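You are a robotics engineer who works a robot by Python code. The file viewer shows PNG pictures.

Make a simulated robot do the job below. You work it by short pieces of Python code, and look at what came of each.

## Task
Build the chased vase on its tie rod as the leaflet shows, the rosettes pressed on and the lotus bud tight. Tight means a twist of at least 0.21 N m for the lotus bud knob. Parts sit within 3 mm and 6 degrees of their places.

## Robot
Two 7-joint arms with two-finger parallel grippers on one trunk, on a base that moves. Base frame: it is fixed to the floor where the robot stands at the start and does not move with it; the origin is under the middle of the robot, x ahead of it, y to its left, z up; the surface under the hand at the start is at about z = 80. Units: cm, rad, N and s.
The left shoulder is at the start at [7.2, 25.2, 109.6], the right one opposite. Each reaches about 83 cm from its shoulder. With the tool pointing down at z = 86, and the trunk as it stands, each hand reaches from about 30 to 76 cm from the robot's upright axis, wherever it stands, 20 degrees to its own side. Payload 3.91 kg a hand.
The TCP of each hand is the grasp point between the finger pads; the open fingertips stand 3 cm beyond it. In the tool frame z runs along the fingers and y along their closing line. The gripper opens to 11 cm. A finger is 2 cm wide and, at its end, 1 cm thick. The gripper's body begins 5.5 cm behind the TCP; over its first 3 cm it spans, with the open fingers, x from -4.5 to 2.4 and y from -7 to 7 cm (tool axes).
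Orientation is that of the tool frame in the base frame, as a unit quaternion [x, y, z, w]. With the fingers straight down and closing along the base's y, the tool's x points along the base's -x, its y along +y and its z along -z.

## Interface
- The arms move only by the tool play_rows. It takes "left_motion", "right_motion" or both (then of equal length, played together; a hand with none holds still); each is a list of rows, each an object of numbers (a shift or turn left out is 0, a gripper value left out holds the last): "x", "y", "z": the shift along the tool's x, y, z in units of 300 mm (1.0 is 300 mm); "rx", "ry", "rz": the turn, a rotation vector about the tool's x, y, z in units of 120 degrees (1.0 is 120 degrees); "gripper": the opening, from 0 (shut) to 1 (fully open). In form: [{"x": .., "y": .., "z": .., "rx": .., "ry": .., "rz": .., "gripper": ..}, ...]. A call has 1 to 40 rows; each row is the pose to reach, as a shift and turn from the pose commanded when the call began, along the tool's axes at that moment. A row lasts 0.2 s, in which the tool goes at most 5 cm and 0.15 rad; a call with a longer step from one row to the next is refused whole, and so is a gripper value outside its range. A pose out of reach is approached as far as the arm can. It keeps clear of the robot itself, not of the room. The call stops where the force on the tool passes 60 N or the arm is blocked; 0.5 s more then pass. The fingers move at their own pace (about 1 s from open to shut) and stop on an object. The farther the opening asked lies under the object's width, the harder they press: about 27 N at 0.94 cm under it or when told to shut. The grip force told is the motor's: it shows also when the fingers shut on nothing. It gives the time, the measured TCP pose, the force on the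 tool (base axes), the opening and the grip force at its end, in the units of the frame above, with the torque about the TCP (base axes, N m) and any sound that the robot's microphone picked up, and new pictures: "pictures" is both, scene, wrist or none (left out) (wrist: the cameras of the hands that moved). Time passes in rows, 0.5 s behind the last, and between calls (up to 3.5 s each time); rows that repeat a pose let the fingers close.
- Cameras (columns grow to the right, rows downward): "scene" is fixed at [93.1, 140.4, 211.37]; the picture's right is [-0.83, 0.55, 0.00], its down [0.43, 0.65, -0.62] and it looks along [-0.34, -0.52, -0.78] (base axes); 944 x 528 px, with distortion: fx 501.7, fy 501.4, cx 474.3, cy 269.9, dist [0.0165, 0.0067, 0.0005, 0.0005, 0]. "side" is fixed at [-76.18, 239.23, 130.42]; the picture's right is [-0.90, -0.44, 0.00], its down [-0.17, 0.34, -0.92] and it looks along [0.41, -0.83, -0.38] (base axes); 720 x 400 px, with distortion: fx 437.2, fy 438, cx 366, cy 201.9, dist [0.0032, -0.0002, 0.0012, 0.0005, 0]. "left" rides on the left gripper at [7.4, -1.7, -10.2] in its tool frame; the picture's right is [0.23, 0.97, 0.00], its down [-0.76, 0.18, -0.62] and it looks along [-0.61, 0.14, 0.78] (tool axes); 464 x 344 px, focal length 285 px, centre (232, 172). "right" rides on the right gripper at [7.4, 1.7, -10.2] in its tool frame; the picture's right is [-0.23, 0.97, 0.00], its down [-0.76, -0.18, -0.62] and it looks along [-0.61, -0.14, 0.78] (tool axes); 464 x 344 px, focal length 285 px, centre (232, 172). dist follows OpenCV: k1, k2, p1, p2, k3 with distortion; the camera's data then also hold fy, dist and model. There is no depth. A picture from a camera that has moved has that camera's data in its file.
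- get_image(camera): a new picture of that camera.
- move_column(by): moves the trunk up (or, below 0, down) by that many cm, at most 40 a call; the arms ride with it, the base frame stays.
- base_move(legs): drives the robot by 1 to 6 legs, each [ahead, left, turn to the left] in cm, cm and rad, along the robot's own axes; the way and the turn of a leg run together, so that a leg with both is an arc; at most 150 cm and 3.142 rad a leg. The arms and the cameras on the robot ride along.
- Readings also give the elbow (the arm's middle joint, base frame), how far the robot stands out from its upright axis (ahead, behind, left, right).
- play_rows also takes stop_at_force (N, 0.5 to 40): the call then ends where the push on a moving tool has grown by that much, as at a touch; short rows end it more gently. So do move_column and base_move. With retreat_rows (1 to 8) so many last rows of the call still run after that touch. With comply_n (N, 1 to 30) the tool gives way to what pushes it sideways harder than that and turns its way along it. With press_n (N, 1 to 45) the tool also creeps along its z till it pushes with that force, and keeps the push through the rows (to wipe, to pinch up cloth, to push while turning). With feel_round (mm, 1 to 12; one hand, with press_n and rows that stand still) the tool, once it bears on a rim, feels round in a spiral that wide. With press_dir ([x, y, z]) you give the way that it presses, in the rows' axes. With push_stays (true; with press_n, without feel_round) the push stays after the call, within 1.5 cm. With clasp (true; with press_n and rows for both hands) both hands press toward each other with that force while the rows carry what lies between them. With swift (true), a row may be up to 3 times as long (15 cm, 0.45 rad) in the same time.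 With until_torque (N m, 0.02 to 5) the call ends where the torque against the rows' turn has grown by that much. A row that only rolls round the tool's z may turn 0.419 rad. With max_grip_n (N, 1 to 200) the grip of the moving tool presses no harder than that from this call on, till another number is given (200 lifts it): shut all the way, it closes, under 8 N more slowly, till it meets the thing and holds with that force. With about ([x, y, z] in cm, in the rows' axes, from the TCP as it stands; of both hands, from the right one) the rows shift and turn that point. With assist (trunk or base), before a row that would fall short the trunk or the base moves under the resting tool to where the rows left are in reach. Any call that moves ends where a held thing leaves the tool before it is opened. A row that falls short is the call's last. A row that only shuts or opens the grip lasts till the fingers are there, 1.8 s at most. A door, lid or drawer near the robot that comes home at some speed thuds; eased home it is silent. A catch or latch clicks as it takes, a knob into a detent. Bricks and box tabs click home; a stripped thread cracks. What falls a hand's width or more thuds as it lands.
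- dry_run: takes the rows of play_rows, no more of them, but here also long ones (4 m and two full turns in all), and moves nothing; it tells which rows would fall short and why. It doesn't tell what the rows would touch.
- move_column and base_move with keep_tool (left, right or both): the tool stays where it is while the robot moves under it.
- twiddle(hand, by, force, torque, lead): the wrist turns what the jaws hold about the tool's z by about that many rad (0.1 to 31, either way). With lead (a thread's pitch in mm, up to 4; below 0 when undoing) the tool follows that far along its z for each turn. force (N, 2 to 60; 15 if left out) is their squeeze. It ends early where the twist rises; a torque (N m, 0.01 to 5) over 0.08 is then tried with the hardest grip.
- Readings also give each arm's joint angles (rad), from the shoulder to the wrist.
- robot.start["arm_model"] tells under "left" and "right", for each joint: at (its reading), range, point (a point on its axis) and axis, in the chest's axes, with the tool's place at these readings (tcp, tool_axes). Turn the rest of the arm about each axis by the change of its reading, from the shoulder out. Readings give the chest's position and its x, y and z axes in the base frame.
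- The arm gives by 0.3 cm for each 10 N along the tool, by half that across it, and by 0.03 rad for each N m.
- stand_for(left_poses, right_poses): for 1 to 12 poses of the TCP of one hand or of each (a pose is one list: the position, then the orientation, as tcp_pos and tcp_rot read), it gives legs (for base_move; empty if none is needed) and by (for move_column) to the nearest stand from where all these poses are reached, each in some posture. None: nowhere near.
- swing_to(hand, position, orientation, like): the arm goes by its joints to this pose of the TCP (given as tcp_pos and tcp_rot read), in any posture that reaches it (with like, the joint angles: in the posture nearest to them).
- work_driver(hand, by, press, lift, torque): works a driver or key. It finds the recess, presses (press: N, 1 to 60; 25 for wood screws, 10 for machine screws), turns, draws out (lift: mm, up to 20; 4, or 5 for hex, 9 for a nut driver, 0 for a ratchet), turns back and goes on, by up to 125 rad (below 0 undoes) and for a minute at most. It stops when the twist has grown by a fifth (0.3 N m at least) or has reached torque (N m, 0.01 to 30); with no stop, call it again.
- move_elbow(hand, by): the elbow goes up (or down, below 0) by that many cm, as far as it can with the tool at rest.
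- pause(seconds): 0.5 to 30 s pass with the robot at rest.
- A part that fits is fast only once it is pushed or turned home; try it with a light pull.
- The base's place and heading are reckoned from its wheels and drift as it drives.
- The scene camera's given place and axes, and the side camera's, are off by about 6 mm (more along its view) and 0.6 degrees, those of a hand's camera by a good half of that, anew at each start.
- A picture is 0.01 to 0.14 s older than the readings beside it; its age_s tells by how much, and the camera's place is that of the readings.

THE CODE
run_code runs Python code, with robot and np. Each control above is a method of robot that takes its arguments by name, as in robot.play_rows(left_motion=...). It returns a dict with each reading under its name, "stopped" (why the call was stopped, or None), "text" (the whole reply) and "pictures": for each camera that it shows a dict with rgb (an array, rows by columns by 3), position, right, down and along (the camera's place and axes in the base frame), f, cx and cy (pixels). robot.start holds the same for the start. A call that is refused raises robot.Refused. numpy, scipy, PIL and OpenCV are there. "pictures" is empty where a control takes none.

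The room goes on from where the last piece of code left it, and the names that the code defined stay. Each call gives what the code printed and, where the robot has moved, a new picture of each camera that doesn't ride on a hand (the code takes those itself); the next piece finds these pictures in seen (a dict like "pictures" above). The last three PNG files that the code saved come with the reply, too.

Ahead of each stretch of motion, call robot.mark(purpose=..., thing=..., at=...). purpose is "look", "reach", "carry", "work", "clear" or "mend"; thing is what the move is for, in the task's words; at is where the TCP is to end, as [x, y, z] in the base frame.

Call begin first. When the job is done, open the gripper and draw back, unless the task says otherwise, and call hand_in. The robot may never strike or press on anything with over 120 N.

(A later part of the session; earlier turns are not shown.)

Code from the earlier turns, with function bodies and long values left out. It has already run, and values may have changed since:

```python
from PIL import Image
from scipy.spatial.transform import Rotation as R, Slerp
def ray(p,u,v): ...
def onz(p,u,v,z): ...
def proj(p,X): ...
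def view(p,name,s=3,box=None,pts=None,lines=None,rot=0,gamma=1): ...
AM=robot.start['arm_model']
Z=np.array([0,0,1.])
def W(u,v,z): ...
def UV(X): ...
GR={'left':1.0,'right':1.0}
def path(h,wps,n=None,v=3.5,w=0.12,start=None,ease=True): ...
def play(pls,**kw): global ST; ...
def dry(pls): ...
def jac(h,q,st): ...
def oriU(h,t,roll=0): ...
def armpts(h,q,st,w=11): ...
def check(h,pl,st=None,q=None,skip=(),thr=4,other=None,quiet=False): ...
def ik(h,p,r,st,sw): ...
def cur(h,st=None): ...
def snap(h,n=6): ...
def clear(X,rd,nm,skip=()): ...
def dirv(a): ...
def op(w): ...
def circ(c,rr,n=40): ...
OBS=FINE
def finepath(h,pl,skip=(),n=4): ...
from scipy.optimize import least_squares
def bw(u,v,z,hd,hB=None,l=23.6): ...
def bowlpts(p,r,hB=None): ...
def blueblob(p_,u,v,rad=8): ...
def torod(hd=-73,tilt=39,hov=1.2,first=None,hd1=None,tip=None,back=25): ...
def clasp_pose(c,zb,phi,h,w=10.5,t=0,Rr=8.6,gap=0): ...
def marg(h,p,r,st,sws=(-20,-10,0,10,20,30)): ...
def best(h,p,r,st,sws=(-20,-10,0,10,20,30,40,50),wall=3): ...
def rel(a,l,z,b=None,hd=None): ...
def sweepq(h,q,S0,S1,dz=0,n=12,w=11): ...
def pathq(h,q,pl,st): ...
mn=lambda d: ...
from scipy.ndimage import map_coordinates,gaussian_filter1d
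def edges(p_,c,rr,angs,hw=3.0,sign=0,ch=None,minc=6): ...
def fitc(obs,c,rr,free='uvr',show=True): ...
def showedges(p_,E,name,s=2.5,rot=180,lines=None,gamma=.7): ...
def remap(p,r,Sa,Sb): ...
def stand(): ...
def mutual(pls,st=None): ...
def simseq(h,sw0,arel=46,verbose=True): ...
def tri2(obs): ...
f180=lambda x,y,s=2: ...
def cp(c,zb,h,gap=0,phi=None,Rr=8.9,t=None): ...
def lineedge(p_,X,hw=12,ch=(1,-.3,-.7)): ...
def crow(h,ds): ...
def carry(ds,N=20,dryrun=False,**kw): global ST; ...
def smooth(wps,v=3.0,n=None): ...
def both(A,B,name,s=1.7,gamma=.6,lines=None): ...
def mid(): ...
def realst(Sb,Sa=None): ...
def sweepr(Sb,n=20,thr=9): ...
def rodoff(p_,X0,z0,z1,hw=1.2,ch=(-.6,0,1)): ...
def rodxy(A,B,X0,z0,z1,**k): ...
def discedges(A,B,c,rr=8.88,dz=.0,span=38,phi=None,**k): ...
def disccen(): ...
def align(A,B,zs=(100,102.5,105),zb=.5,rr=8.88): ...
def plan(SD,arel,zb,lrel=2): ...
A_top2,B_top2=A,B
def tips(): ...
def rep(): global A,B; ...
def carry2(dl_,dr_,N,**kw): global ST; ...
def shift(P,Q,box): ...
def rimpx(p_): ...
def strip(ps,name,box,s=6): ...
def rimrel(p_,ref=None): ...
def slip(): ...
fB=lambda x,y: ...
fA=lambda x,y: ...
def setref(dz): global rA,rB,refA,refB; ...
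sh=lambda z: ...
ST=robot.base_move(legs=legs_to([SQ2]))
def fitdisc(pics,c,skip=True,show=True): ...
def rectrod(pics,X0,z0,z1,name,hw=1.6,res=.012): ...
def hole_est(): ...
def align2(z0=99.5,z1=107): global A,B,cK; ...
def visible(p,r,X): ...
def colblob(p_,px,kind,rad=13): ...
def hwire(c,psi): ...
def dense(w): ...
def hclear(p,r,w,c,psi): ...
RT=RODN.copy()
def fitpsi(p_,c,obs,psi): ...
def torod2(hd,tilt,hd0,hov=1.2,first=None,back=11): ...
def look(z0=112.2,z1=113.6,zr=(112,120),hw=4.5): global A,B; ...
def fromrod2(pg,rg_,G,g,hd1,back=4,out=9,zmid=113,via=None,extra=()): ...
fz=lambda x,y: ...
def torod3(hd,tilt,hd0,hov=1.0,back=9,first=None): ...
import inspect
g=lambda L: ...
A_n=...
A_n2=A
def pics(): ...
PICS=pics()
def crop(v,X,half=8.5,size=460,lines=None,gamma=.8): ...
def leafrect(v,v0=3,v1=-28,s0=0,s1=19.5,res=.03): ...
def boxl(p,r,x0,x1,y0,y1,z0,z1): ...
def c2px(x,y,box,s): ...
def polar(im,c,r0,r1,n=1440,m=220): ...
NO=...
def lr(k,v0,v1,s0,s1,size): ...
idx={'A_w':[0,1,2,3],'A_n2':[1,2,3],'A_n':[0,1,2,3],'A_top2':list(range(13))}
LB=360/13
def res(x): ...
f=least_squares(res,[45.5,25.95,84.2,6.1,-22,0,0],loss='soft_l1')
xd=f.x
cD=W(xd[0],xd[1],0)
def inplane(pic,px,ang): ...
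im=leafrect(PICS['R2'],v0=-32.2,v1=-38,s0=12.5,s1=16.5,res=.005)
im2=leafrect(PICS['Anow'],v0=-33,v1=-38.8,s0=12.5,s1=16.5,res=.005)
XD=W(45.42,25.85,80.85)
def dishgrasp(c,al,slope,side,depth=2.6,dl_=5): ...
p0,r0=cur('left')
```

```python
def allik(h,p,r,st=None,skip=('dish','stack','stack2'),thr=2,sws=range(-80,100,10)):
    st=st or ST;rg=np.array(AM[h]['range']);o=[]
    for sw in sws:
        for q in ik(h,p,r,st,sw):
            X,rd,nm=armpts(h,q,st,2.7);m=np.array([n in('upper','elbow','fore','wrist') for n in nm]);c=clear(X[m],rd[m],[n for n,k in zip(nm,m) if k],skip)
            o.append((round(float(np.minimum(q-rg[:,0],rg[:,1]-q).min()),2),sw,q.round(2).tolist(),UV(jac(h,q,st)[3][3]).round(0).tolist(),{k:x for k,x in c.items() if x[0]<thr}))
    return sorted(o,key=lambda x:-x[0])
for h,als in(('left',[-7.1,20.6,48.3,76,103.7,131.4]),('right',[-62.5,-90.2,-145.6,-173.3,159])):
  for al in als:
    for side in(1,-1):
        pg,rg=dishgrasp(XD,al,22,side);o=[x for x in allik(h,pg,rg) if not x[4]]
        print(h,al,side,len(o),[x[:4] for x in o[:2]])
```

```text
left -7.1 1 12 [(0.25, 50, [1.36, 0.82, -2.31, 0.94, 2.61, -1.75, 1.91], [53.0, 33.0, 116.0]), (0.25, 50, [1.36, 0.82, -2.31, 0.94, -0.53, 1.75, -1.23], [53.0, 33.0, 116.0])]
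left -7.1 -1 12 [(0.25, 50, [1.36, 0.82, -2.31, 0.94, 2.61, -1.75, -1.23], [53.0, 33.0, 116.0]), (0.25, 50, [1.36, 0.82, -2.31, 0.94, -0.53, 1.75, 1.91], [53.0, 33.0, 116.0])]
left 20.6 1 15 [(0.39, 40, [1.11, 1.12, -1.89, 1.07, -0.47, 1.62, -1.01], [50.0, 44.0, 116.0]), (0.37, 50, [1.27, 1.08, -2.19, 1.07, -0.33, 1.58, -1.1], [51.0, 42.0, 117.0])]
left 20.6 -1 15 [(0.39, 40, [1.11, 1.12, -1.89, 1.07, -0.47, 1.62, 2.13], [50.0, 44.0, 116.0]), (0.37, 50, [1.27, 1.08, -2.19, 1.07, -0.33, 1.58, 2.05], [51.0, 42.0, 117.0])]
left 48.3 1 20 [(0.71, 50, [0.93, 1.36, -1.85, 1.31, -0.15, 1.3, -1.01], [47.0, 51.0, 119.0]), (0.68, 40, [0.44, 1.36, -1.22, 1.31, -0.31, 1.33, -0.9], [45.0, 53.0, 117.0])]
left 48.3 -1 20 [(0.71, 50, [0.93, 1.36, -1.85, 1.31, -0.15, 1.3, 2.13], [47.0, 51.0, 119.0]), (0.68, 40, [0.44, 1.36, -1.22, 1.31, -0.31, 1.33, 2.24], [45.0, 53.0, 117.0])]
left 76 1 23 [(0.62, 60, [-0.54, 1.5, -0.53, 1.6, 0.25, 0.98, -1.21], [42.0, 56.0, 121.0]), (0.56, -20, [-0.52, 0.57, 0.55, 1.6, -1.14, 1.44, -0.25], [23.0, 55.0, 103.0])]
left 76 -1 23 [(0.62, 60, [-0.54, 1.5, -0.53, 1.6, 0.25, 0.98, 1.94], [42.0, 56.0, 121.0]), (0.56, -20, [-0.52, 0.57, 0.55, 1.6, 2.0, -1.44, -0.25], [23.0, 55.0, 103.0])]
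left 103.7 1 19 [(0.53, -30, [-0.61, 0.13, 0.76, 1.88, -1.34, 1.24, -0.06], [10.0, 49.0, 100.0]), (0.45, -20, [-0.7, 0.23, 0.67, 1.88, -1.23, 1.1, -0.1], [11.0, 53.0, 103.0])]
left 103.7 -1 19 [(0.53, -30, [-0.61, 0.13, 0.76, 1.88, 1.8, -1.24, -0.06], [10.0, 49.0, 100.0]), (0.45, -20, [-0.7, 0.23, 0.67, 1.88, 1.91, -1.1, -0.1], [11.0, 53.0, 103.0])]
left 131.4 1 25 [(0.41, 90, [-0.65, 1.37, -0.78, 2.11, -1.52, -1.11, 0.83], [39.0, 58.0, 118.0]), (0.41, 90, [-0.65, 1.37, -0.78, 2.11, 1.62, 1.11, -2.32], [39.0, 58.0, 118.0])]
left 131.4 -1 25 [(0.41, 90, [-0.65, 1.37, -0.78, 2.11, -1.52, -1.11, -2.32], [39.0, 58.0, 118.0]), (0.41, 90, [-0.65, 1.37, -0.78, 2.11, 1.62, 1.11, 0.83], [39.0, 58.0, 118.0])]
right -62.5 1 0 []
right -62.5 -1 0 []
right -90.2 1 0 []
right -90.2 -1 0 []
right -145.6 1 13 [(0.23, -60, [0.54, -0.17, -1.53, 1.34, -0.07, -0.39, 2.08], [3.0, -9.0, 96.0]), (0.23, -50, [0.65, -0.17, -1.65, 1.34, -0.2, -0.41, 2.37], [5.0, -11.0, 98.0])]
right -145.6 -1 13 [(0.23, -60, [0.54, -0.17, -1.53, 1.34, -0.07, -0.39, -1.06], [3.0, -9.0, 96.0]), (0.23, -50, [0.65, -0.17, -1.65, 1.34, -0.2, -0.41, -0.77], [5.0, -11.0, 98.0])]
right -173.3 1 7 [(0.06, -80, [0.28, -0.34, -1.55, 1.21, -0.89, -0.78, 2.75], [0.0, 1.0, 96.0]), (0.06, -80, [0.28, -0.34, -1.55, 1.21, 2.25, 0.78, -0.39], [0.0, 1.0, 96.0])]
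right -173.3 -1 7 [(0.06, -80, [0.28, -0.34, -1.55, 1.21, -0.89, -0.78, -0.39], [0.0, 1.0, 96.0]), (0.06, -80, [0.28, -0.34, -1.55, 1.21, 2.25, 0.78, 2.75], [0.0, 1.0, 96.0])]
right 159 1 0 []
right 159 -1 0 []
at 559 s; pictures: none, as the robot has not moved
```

```python
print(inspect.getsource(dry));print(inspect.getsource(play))
al,be,side=48.3,50.2,-1
pg,rg=dishgrasp(XD,al,22,side);az=rg.apply([0,0,1])
p2,r2=dishgrasp(RT+1*Z,be,17,side,dl_=0)
for nm,(p_,r_) in dict(grasp=(pg,rg),up=(pg+10*Z,rg),mid=(W(54,12,112),r2),mid2=(W(53,0,122),r2),hov=(p2,r2),seat=(p2-4.3*Z,r2)).items():
    print(nm,UV(p_));
    for x in sorted(allik('left',p_,r_,sws=range(-40,70,10)),key=lambda x:x[1]):
        if x[2][5]<0 and x[2][2]<.6 and x[2][4]>0:print('   ',x)
p0,r0=cur('left');rm=Slerp([0,1],R.concatenate([r0,rg]))
seq=[(p0+W(.3,1,5),r0,.55),(W(50,-5,120),rm(.2),.4),(W(53,20,107),rm(.65),.25),(pg-az*9+2*Z,rg,.25),(pg,rg,.25),(pg+8*Z,rg,.25),(W(54,12,112),r2,.25),(W(53,0,122),r2,.25),(p2,r2,.25),(p2-4.3*Z,r2,.25)]
print(dry({'left':seq}))
```

```text
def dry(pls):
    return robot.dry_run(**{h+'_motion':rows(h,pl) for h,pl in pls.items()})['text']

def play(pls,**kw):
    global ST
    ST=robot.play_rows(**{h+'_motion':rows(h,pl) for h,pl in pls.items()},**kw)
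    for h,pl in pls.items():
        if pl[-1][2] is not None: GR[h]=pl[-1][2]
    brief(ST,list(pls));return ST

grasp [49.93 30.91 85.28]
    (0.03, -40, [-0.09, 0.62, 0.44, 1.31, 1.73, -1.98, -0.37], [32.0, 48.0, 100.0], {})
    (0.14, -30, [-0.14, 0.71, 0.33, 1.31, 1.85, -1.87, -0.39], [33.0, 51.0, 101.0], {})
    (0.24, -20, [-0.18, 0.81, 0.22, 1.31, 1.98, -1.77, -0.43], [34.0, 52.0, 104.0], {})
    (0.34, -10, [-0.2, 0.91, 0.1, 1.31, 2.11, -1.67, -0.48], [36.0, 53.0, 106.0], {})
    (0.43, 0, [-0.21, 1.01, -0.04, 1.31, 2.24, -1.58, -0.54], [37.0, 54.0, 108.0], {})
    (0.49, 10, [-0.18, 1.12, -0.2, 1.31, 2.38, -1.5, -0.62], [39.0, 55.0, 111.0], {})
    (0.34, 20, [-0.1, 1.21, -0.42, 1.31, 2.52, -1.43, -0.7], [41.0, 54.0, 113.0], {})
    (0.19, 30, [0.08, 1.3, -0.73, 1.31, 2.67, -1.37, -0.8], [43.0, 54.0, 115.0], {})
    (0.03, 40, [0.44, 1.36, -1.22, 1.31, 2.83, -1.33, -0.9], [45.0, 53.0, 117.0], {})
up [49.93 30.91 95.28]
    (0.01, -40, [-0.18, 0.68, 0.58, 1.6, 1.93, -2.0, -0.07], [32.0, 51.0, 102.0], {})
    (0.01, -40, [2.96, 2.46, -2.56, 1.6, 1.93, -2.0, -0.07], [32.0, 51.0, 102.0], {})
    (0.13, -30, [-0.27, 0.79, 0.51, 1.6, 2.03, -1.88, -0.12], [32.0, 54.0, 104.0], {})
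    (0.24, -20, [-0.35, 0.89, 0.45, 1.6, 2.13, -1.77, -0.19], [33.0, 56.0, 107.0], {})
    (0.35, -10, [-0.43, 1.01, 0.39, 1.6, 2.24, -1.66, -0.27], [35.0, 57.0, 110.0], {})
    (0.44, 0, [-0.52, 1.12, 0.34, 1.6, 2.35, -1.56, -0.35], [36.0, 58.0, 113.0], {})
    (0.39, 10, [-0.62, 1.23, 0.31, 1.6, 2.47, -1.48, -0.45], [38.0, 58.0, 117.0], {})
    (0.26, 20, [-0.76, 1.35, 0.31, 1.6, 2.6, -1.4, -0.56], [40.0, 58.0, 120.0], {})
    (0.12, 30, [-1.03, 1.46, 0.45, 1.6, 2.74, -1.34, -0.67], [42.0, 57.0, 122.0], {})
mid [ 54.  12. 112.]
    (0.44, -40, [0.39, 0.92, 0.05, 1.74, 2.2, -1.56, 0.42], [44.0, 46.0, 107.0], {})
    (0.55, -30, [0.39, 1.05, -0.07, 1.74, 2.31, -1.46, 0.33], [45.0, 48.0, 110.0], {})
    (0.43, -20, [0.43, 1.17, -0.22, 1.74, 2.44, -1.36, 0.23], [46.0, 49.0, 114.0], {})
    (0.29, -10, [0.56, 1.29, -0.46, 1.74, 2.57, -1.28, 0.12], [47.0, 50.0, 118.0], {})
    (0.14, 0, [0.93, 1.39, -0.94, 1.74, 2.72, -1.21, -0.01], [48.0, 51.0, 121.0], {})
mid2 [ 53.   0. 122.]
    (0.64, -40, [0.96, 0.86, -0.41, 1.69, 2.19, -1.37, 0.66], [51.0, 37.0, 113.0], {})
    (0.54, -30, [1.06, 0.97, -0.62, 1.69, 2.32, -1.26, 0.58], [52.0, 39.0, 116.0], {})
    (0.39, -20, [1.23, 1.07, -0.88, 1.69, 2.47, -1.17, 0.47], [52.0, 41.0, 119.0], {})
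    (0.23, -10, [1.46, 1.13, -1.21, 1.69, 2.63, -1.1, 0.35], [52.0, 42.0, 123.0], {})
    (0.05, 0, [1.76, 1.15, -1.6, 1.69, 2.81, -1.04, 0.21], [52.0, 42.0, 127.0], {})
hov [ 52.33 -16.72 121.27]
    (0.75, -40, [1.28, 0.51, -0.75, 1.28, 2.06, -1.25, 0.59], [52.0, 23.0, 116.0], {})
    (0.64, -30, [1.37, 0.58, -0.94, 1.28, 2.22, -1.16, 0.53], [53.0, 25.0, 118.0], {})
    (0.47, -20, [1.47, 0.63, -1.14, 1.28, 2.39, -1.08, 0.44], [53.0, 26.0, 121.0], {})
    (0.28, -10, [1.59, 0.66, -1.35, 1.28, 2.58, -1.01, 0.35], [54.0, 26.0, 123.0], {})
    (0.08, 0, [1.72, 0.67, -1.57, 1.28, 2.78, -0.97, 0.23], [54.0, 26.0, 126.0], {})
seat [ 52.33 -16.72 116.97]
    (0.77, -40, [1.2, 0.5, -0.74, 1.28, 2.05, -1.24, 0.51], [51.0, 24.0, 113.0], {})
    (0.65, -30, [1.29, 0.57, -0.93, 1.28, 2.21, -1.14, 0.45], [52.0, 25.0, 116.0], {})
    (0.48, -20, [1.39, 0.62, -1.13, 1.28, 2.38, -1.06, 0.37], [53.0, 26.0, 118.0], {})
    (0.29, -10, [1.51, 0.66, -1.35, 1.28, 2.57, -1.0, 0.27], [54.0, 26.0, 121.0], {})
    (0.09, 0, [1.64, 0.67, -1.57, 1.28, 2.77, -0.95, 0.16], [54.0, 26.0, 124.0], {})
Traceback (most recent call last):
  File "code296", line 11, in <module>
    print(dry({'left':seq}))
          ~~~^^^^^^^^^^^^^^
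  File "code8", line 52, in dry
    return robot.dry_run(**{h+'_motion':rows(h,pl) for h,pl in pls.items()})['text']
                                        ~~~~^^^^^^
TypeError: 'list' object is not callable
at 559 s; pictures: none, as the robot has not moved
```

```python
import linecache,re
src=''.join(linecache.getlines('code8'));m_=re.search(r'^def rows\(.*?(?=^def )',src,re.S|re.M);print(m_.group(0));exec(m_.group(0),globals())
print(dry({'left':seq}))
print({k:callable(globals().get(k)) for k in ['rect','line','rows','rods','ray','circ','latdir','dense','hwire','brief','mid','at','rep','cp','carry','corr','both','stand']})
```

```text
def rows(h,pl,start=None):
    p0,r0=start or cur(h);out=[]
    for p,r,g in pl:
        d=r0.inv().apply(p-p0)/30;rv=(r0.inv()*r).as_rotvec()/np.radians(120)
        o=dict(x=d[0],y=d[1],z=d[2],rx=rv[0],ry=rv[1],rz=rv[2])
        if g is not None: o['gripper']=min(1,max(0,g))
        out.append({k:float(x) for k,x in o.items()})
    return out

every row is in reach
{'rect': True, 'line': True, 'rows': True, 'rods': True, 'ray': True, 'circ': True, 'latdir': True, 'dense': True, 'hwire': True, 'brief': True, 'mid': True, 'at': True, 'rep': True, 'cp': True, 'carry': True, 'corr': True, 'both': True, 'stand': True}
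at 559 s; pictures: scene, side
```

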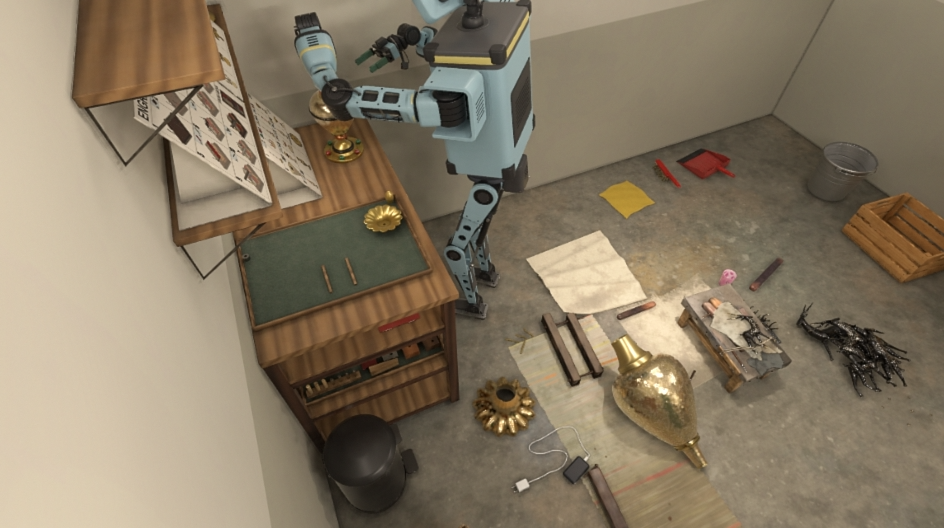

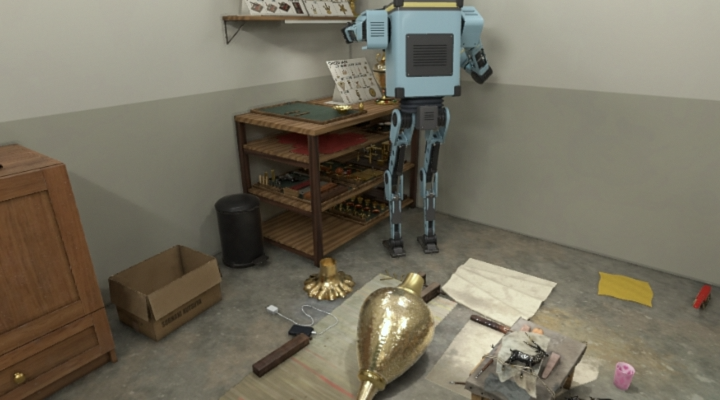

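```python
G=2.7/11;g0=6.3/11;GR['left']=g0
wps=[(p0+W(.3,.8,2.5),r0,g0),(p0+W(1.3,7,5),rm(.08),g0),(W(51.5,0,117),rm(.32),.42),(W(54,22,104),rm(.75),G),(pg-az*8+2.5*Z,rg,G),(pg-az*4.5,rg,G)]
pl=[(p0,r0,g0)]*2+path('left',wps,v=4,w=.125);check('left',pl[4:],thr=5,skip=('stack',));t=dry({'left':pl+[(pg,rg,G)]});print(len(pl),t)
finepath('left',pl[-8:]);print([UV(p).round(0).tolist() for p,_,_ in pl])
if t.startswith('every'):
    robot.mark(purpose='clear',thing='black washer',at=pl[6][0].tolist())
    play({'left':pl[:7]})
    robot.mark(purpose='reach',thing='lobed dish',at=pg.tolist())
    play({'left':pl[7:]})
    A=snap('left',12);A_d=A;B=snap('right',8)
    def dishline(c,ph,rot=None,zr=3.55):
        th=np.linspace(0,360,521);rr=6.08+.67*np.abs(np.sin(np.radians((th-ph)*6.5)))
        P=np.array([dirv(a)*x+zr*Z for a,x in zip(th,rr)]);L=[P,circ(np.zeros(3),2.4)]
        return [c+(l if rot is None else rot.apply(l)) for l in L]
    view(A,'a.png',2.5,rot=90,gamma=.9,lines=dishline(XD,xd[4]));view(B,'b.png',2,rot=180,gamma=.8)
```

```text
left n 19 err 0.02 0.000 q [ 0.36  1.37 -1.08  1.2   2.8  -1.47 -0.89] margin 0.05 j5 dq 0.16 elb [ 45.  53. 117.] {'table': (1.4, 'rail', 18), 'dish': (4.0, 'finger', 18), 'slat1': (1.0, 'rail', 18), 'slat2': (3.5, 'rail', 18)}
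23 every row is in reach
[('slat1', (0.64, 7)), ('dish', (1.88, 7)), ('slat2', (3.22, 7)), ('trayrim', (7.48, 5))]
[[48.0, -22.0, 116.0], [48.0, -22.0, 116.0], [48.0, -21.0, 117.0], [48.0, -20.0, 119.0], [49.0, -16.0, 121.0], [50.0, -12.0, 121.0], [50.0, -8.0, 120.0], [51.0, -4.0, 119.0], [51.0, -1.0, 117.0], [52.0, 3.0, 116.0], [52.0, 6.0, 114.0], [53.0, 10.0, 112.0], [53.0, 13.0, 110.0], [53.0, 16.0, 108.0], [54.0, 20.0, 106.0], [54.0, 23.0, 103.0], [54.0, 26.0, 101.0], [55.0, 30.0, 98.0], [55.0, 34.0, 96.0], [55.0, 36.0, 93.0], [55.0, 36.0, 90.0], [53.0, 35.0, 88.0], [53.0, 34.0, 87.0]]
t 562.2 stopped: None
left pos [ 48.23 -16.68 119.7 ] uv [ 50.38  -8.14 119.7 ] F [0.7, -0.4, -0.5] M [0.05, 0.04, 0.04] w 5.57 g 0.0 elbow uv [ 53.47  24.8  122.25] q [1.515, 0.6, -0.942, 1.58, 1.662, -1.742, -0.028]
  > left joints allow a turn about the tool's z of: [2.967, -2.967]
t 565.7 stopped: None
left pos [57.72 24.24 86.97] uv [52.69 33.8  86.97] F [-0.2, -0.8, 0.4] M [0.04, 0.01, 0.02] w 2.67 g 0.1 elbow uv [ 44.71  52.95 116.99] q [0.38, 1.361, -1.112, 1.194, 2.794, -1.463, -0.887]
  > left joints allow a turn about the tool's z of: [2.094, -3.84]
at 566 s; pictures: scene, side, a.png, b.png
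```

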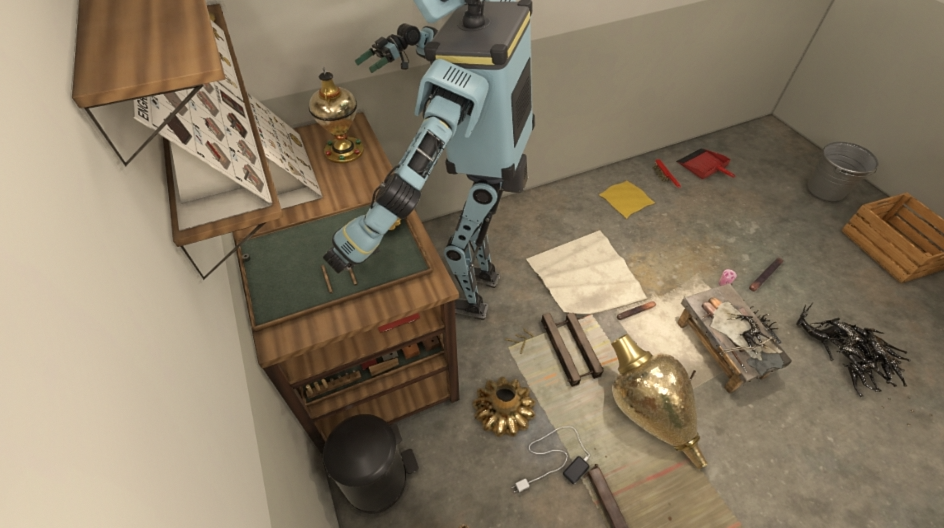

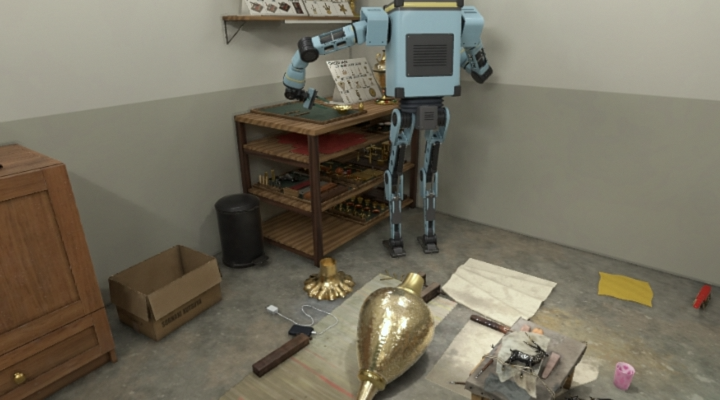

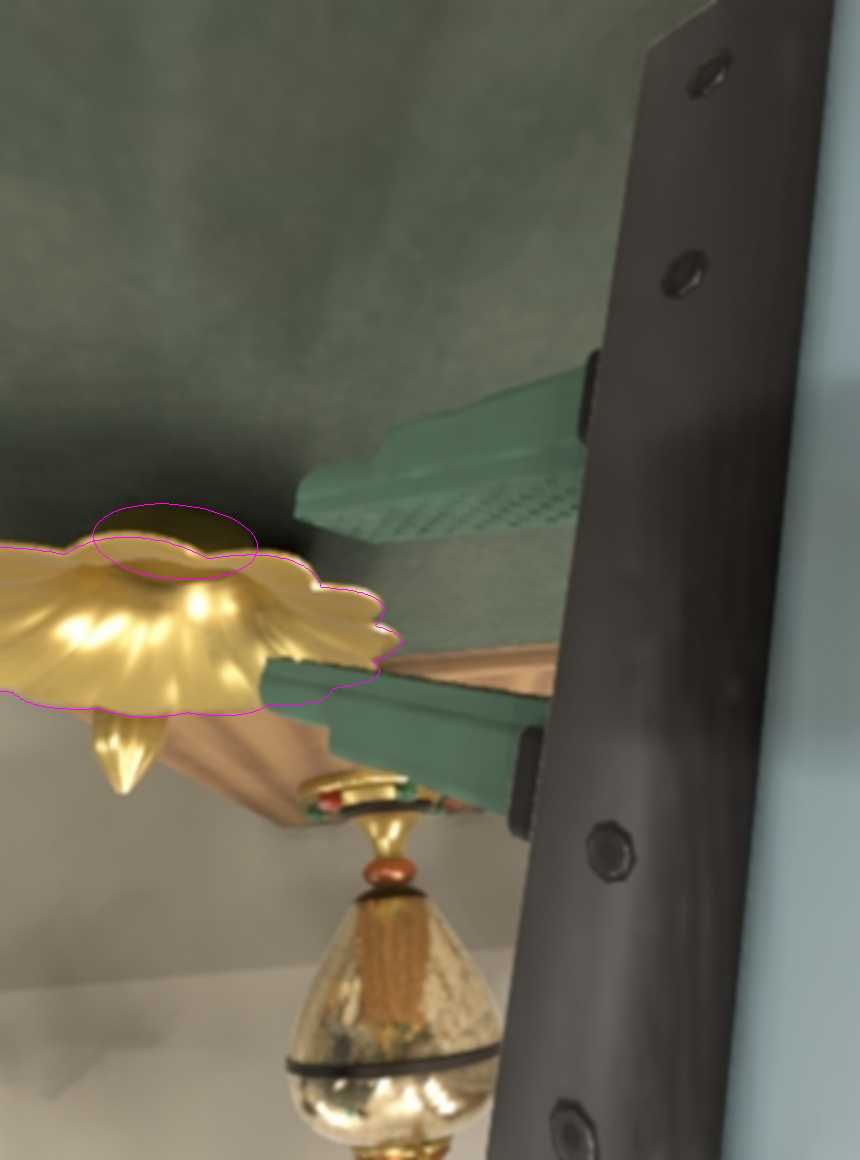

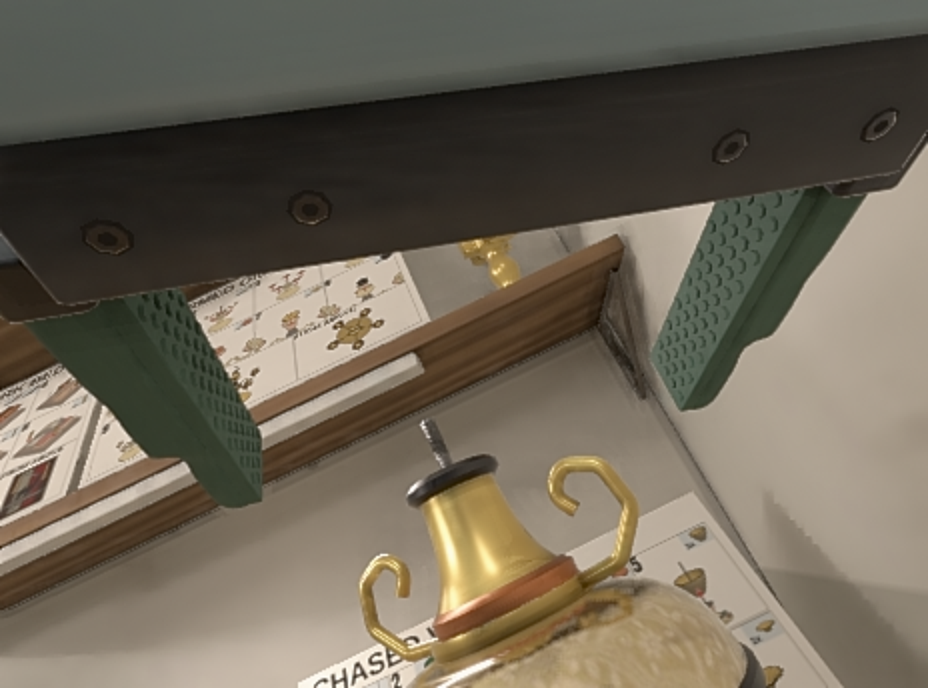

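```python
view(A_d,'c.png',7,box=(300,100,464,225),rot=270,gamma=.8)
pl=path('left',[(pg-az*2,rg),(pg,rg)],v=1.0)
play({'left':pl},stop_at_force=3)
A=snap('left',8);A_d1=A;e=cur('left')[1].inv().apply(pg-cur('left')[0]);print('err',e,np.degrees((cur('left')[1].inv()*rg).as_rotvec()))
view(A,'a.png',3,box=(100,0,400,250),rot=270,gamma=.9,lines=dishline(XD,xd[4]))
```

```text
t 567.9 stopped: None
left pos [54.58 22.02 85.23] uv [49.98 31.08 85.23] F [-0.3, 0.0, 0.2] M [-0.01, 0.0, 0.0] w 2.67 g 0.1 elbow uv [ 44.34  52.82 116.34] q [0.346, 1.342, -1.11, 1.299, 2.794, -1.342, -0.881]
  > left joints allow a turn about the tool's z of: [2.443, -3.84]
err [-0.03 -0.01  0.02] [-0.08 -0.03 -0.01]
at 568 s; pictures: scene, side, c.png, a.png
```

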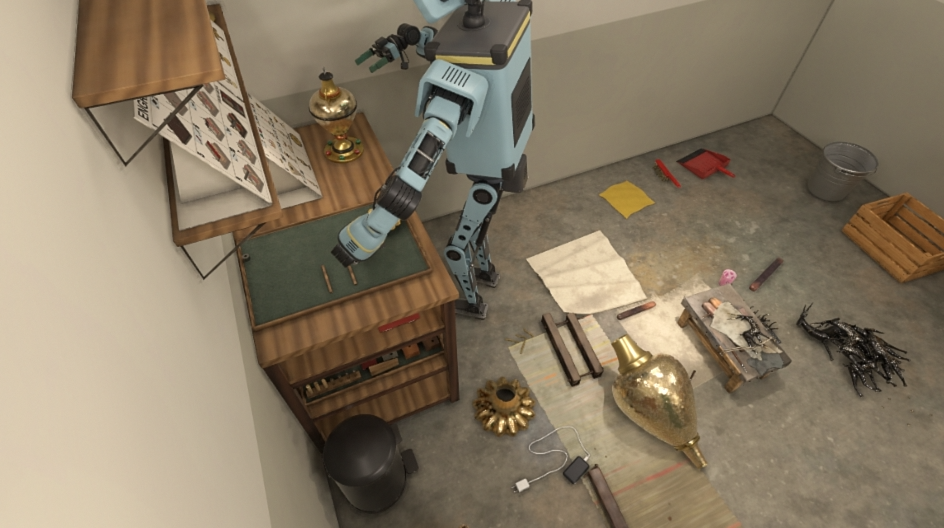

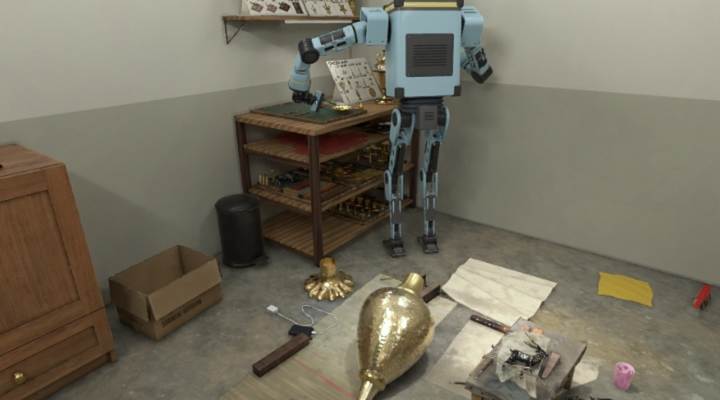

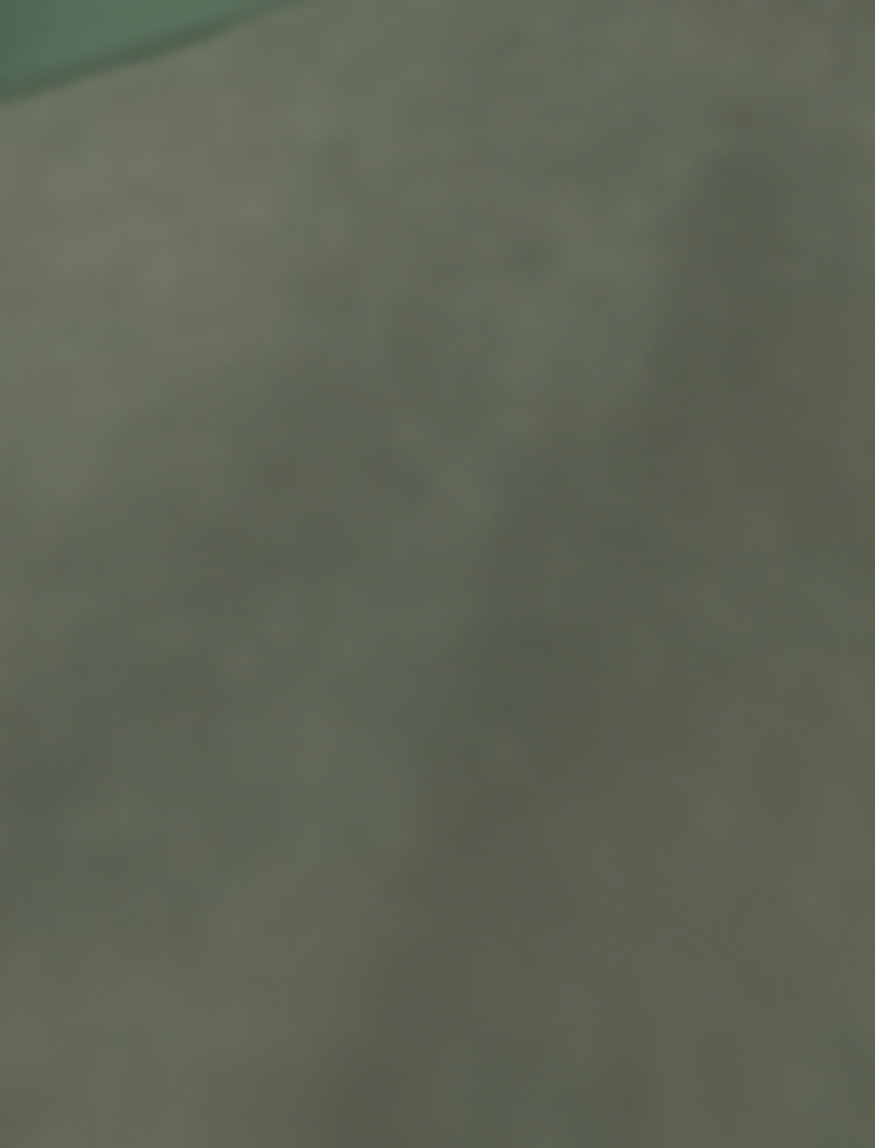

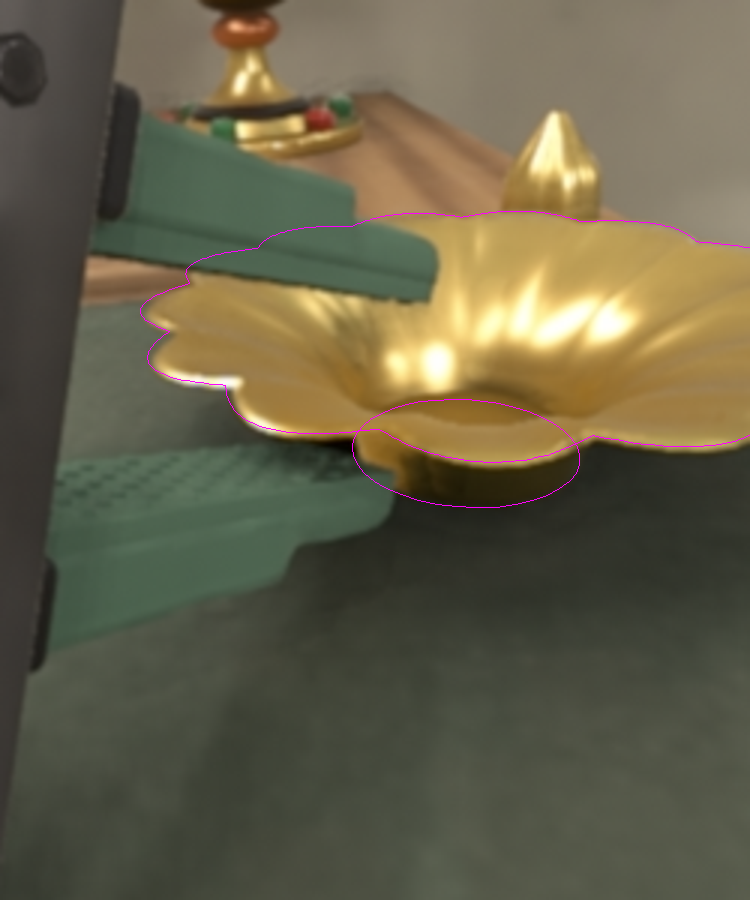

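```python
p,r=cur('left')
play({'left':[(p,r,x/11) for x in(2.2,1.75,1.3,.9,.5,0,0)]})
A=snap('left',12);A_d2=A
view(A,'a.png',4,box=(100,0,340,230),rot=270,gamma=.9,lines=dishline(XD,xd[4]))
view(A_d,'c.png',7,box=(0,95,150,215),rot=270,gamma=.8)
```

```text
t 570.2 stopped: None
left pos [54.59 22.04 85.24] uv [49.99 31.1  85.24] F [-0.6, 0.5, 0.2] M [0.07, -0.11, -0.01] w 0.15 g 26.9 elbow uv [ 44.44  52.78 116.5 ] q [0.346, 1.346, -1.11, 1.304, 2.793, -1.337, -0.88]
  > left joints allow a turn about the tool's z of: [2.443, -3.84]
at 570 s; pictures: scene, side, a.png, c.png
```

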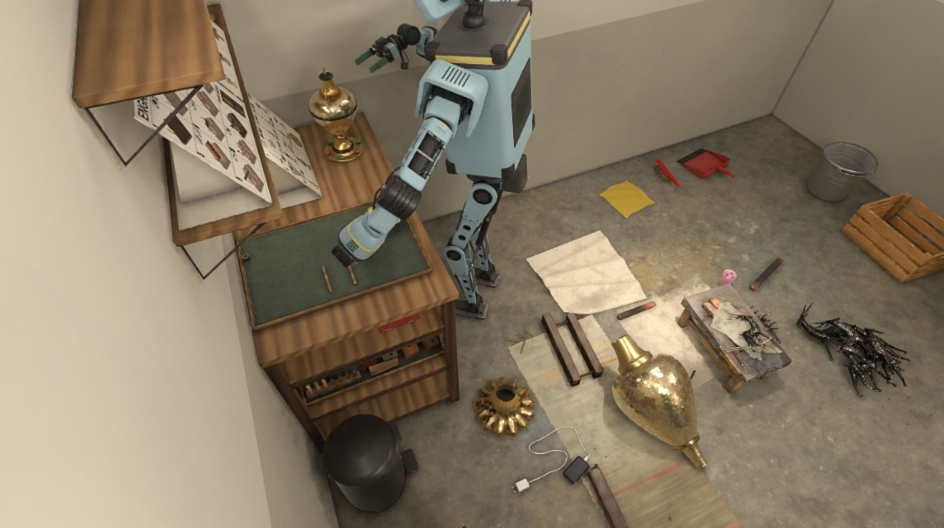

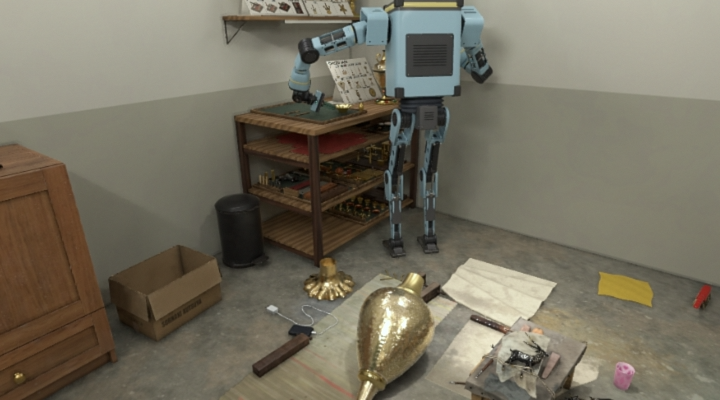

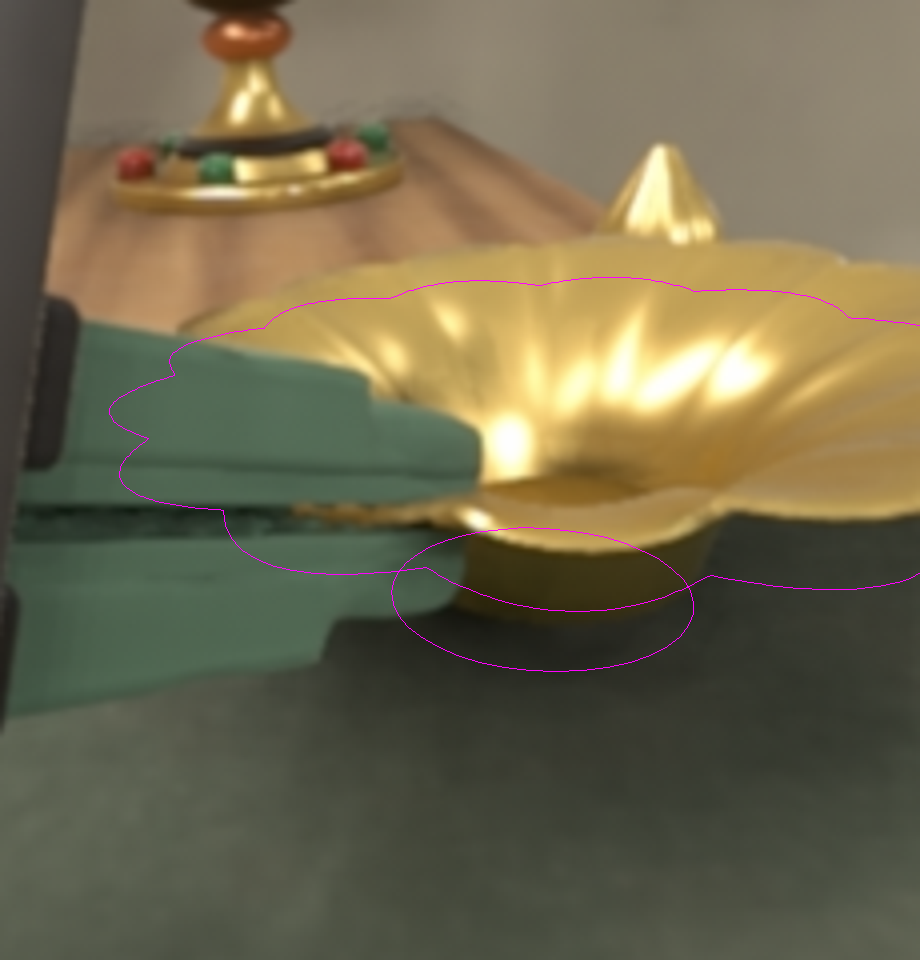

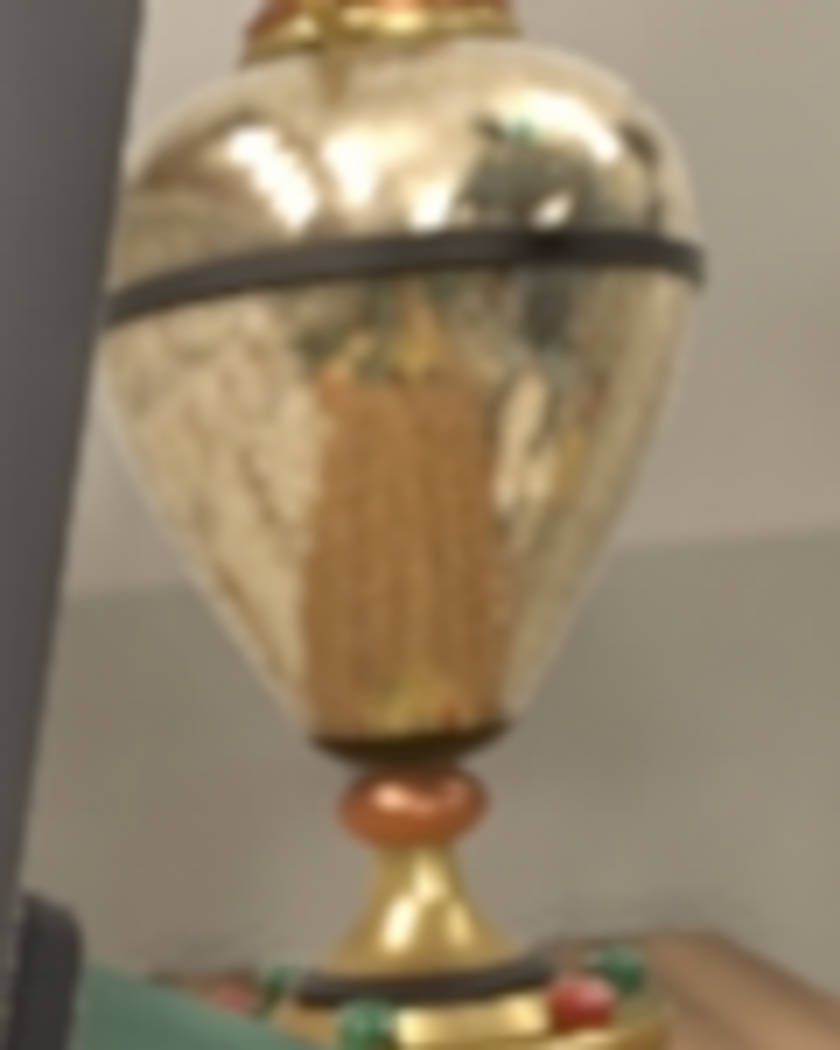

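```python
p,r=cur('left')
robot.mark(purpose='carry',thing='lobed dish',at=p2.tolist())
play({'left':path('left',[(p+2*Z+W(.2,0,0),r),(p+8*Z+W(1.5,-1.5,0),r)],v=2)})
A=snap('left',16);A_d3=A
def sil(pic,P,Tg,sgn,hw=5):
    im=np.asarray(pic['rgb'],float);gold=im[...,0]-im[...,2]*.9+.0*im[...,1];x=proj(pic,P);t=proj(pic,P+Tg*.02)-x;t/=np.linalg.norm(t,axis=1)[:,None];n=np.c_[t[:,1],-t[:,0]]*sgn
    s=np.arange(-hw,hw+.01,.1);Q=x[:,None]+s[None,:,None]*n[:,None];v=map_coordinates(gold,[Q[...,1],Q[...,0]],order=1,mode='nearest')
    d=-gaussian_filter1d(v,6,axis=1,order=1)*10;i=d.argmax(1);ok=(i>3)&(i<len(s)-4)&(d.max(1)>6)&(x[:,1]>3)
    return Q[np.arange(len(P)),i],ok
view(A,'a.png',5,box=(130,0,300,230),rot=270,gamma=.9)
view(A_d1,'b.png',5,box=(130,0,300,230),rot=270,gamma=.9)
```

```text
t 572.0 stopped: None
left pos [55.8  20.23 93.35] uv [51.49 29.52 93.35] F [0.6, -0.1, -1.5] M [0.07, -0.11, -0.02] w 0.15 g 26.9 elbow uv [ 44.29  54.14 122.46] q [0.38, 1.515, -1.04, 1.503, 2.831, -1.328, -0.754]
  > left joints allow a turn about the tool's z of: [2.269, -3.665]
at 572 s; pictures: scene, side, a.png, b.png
```

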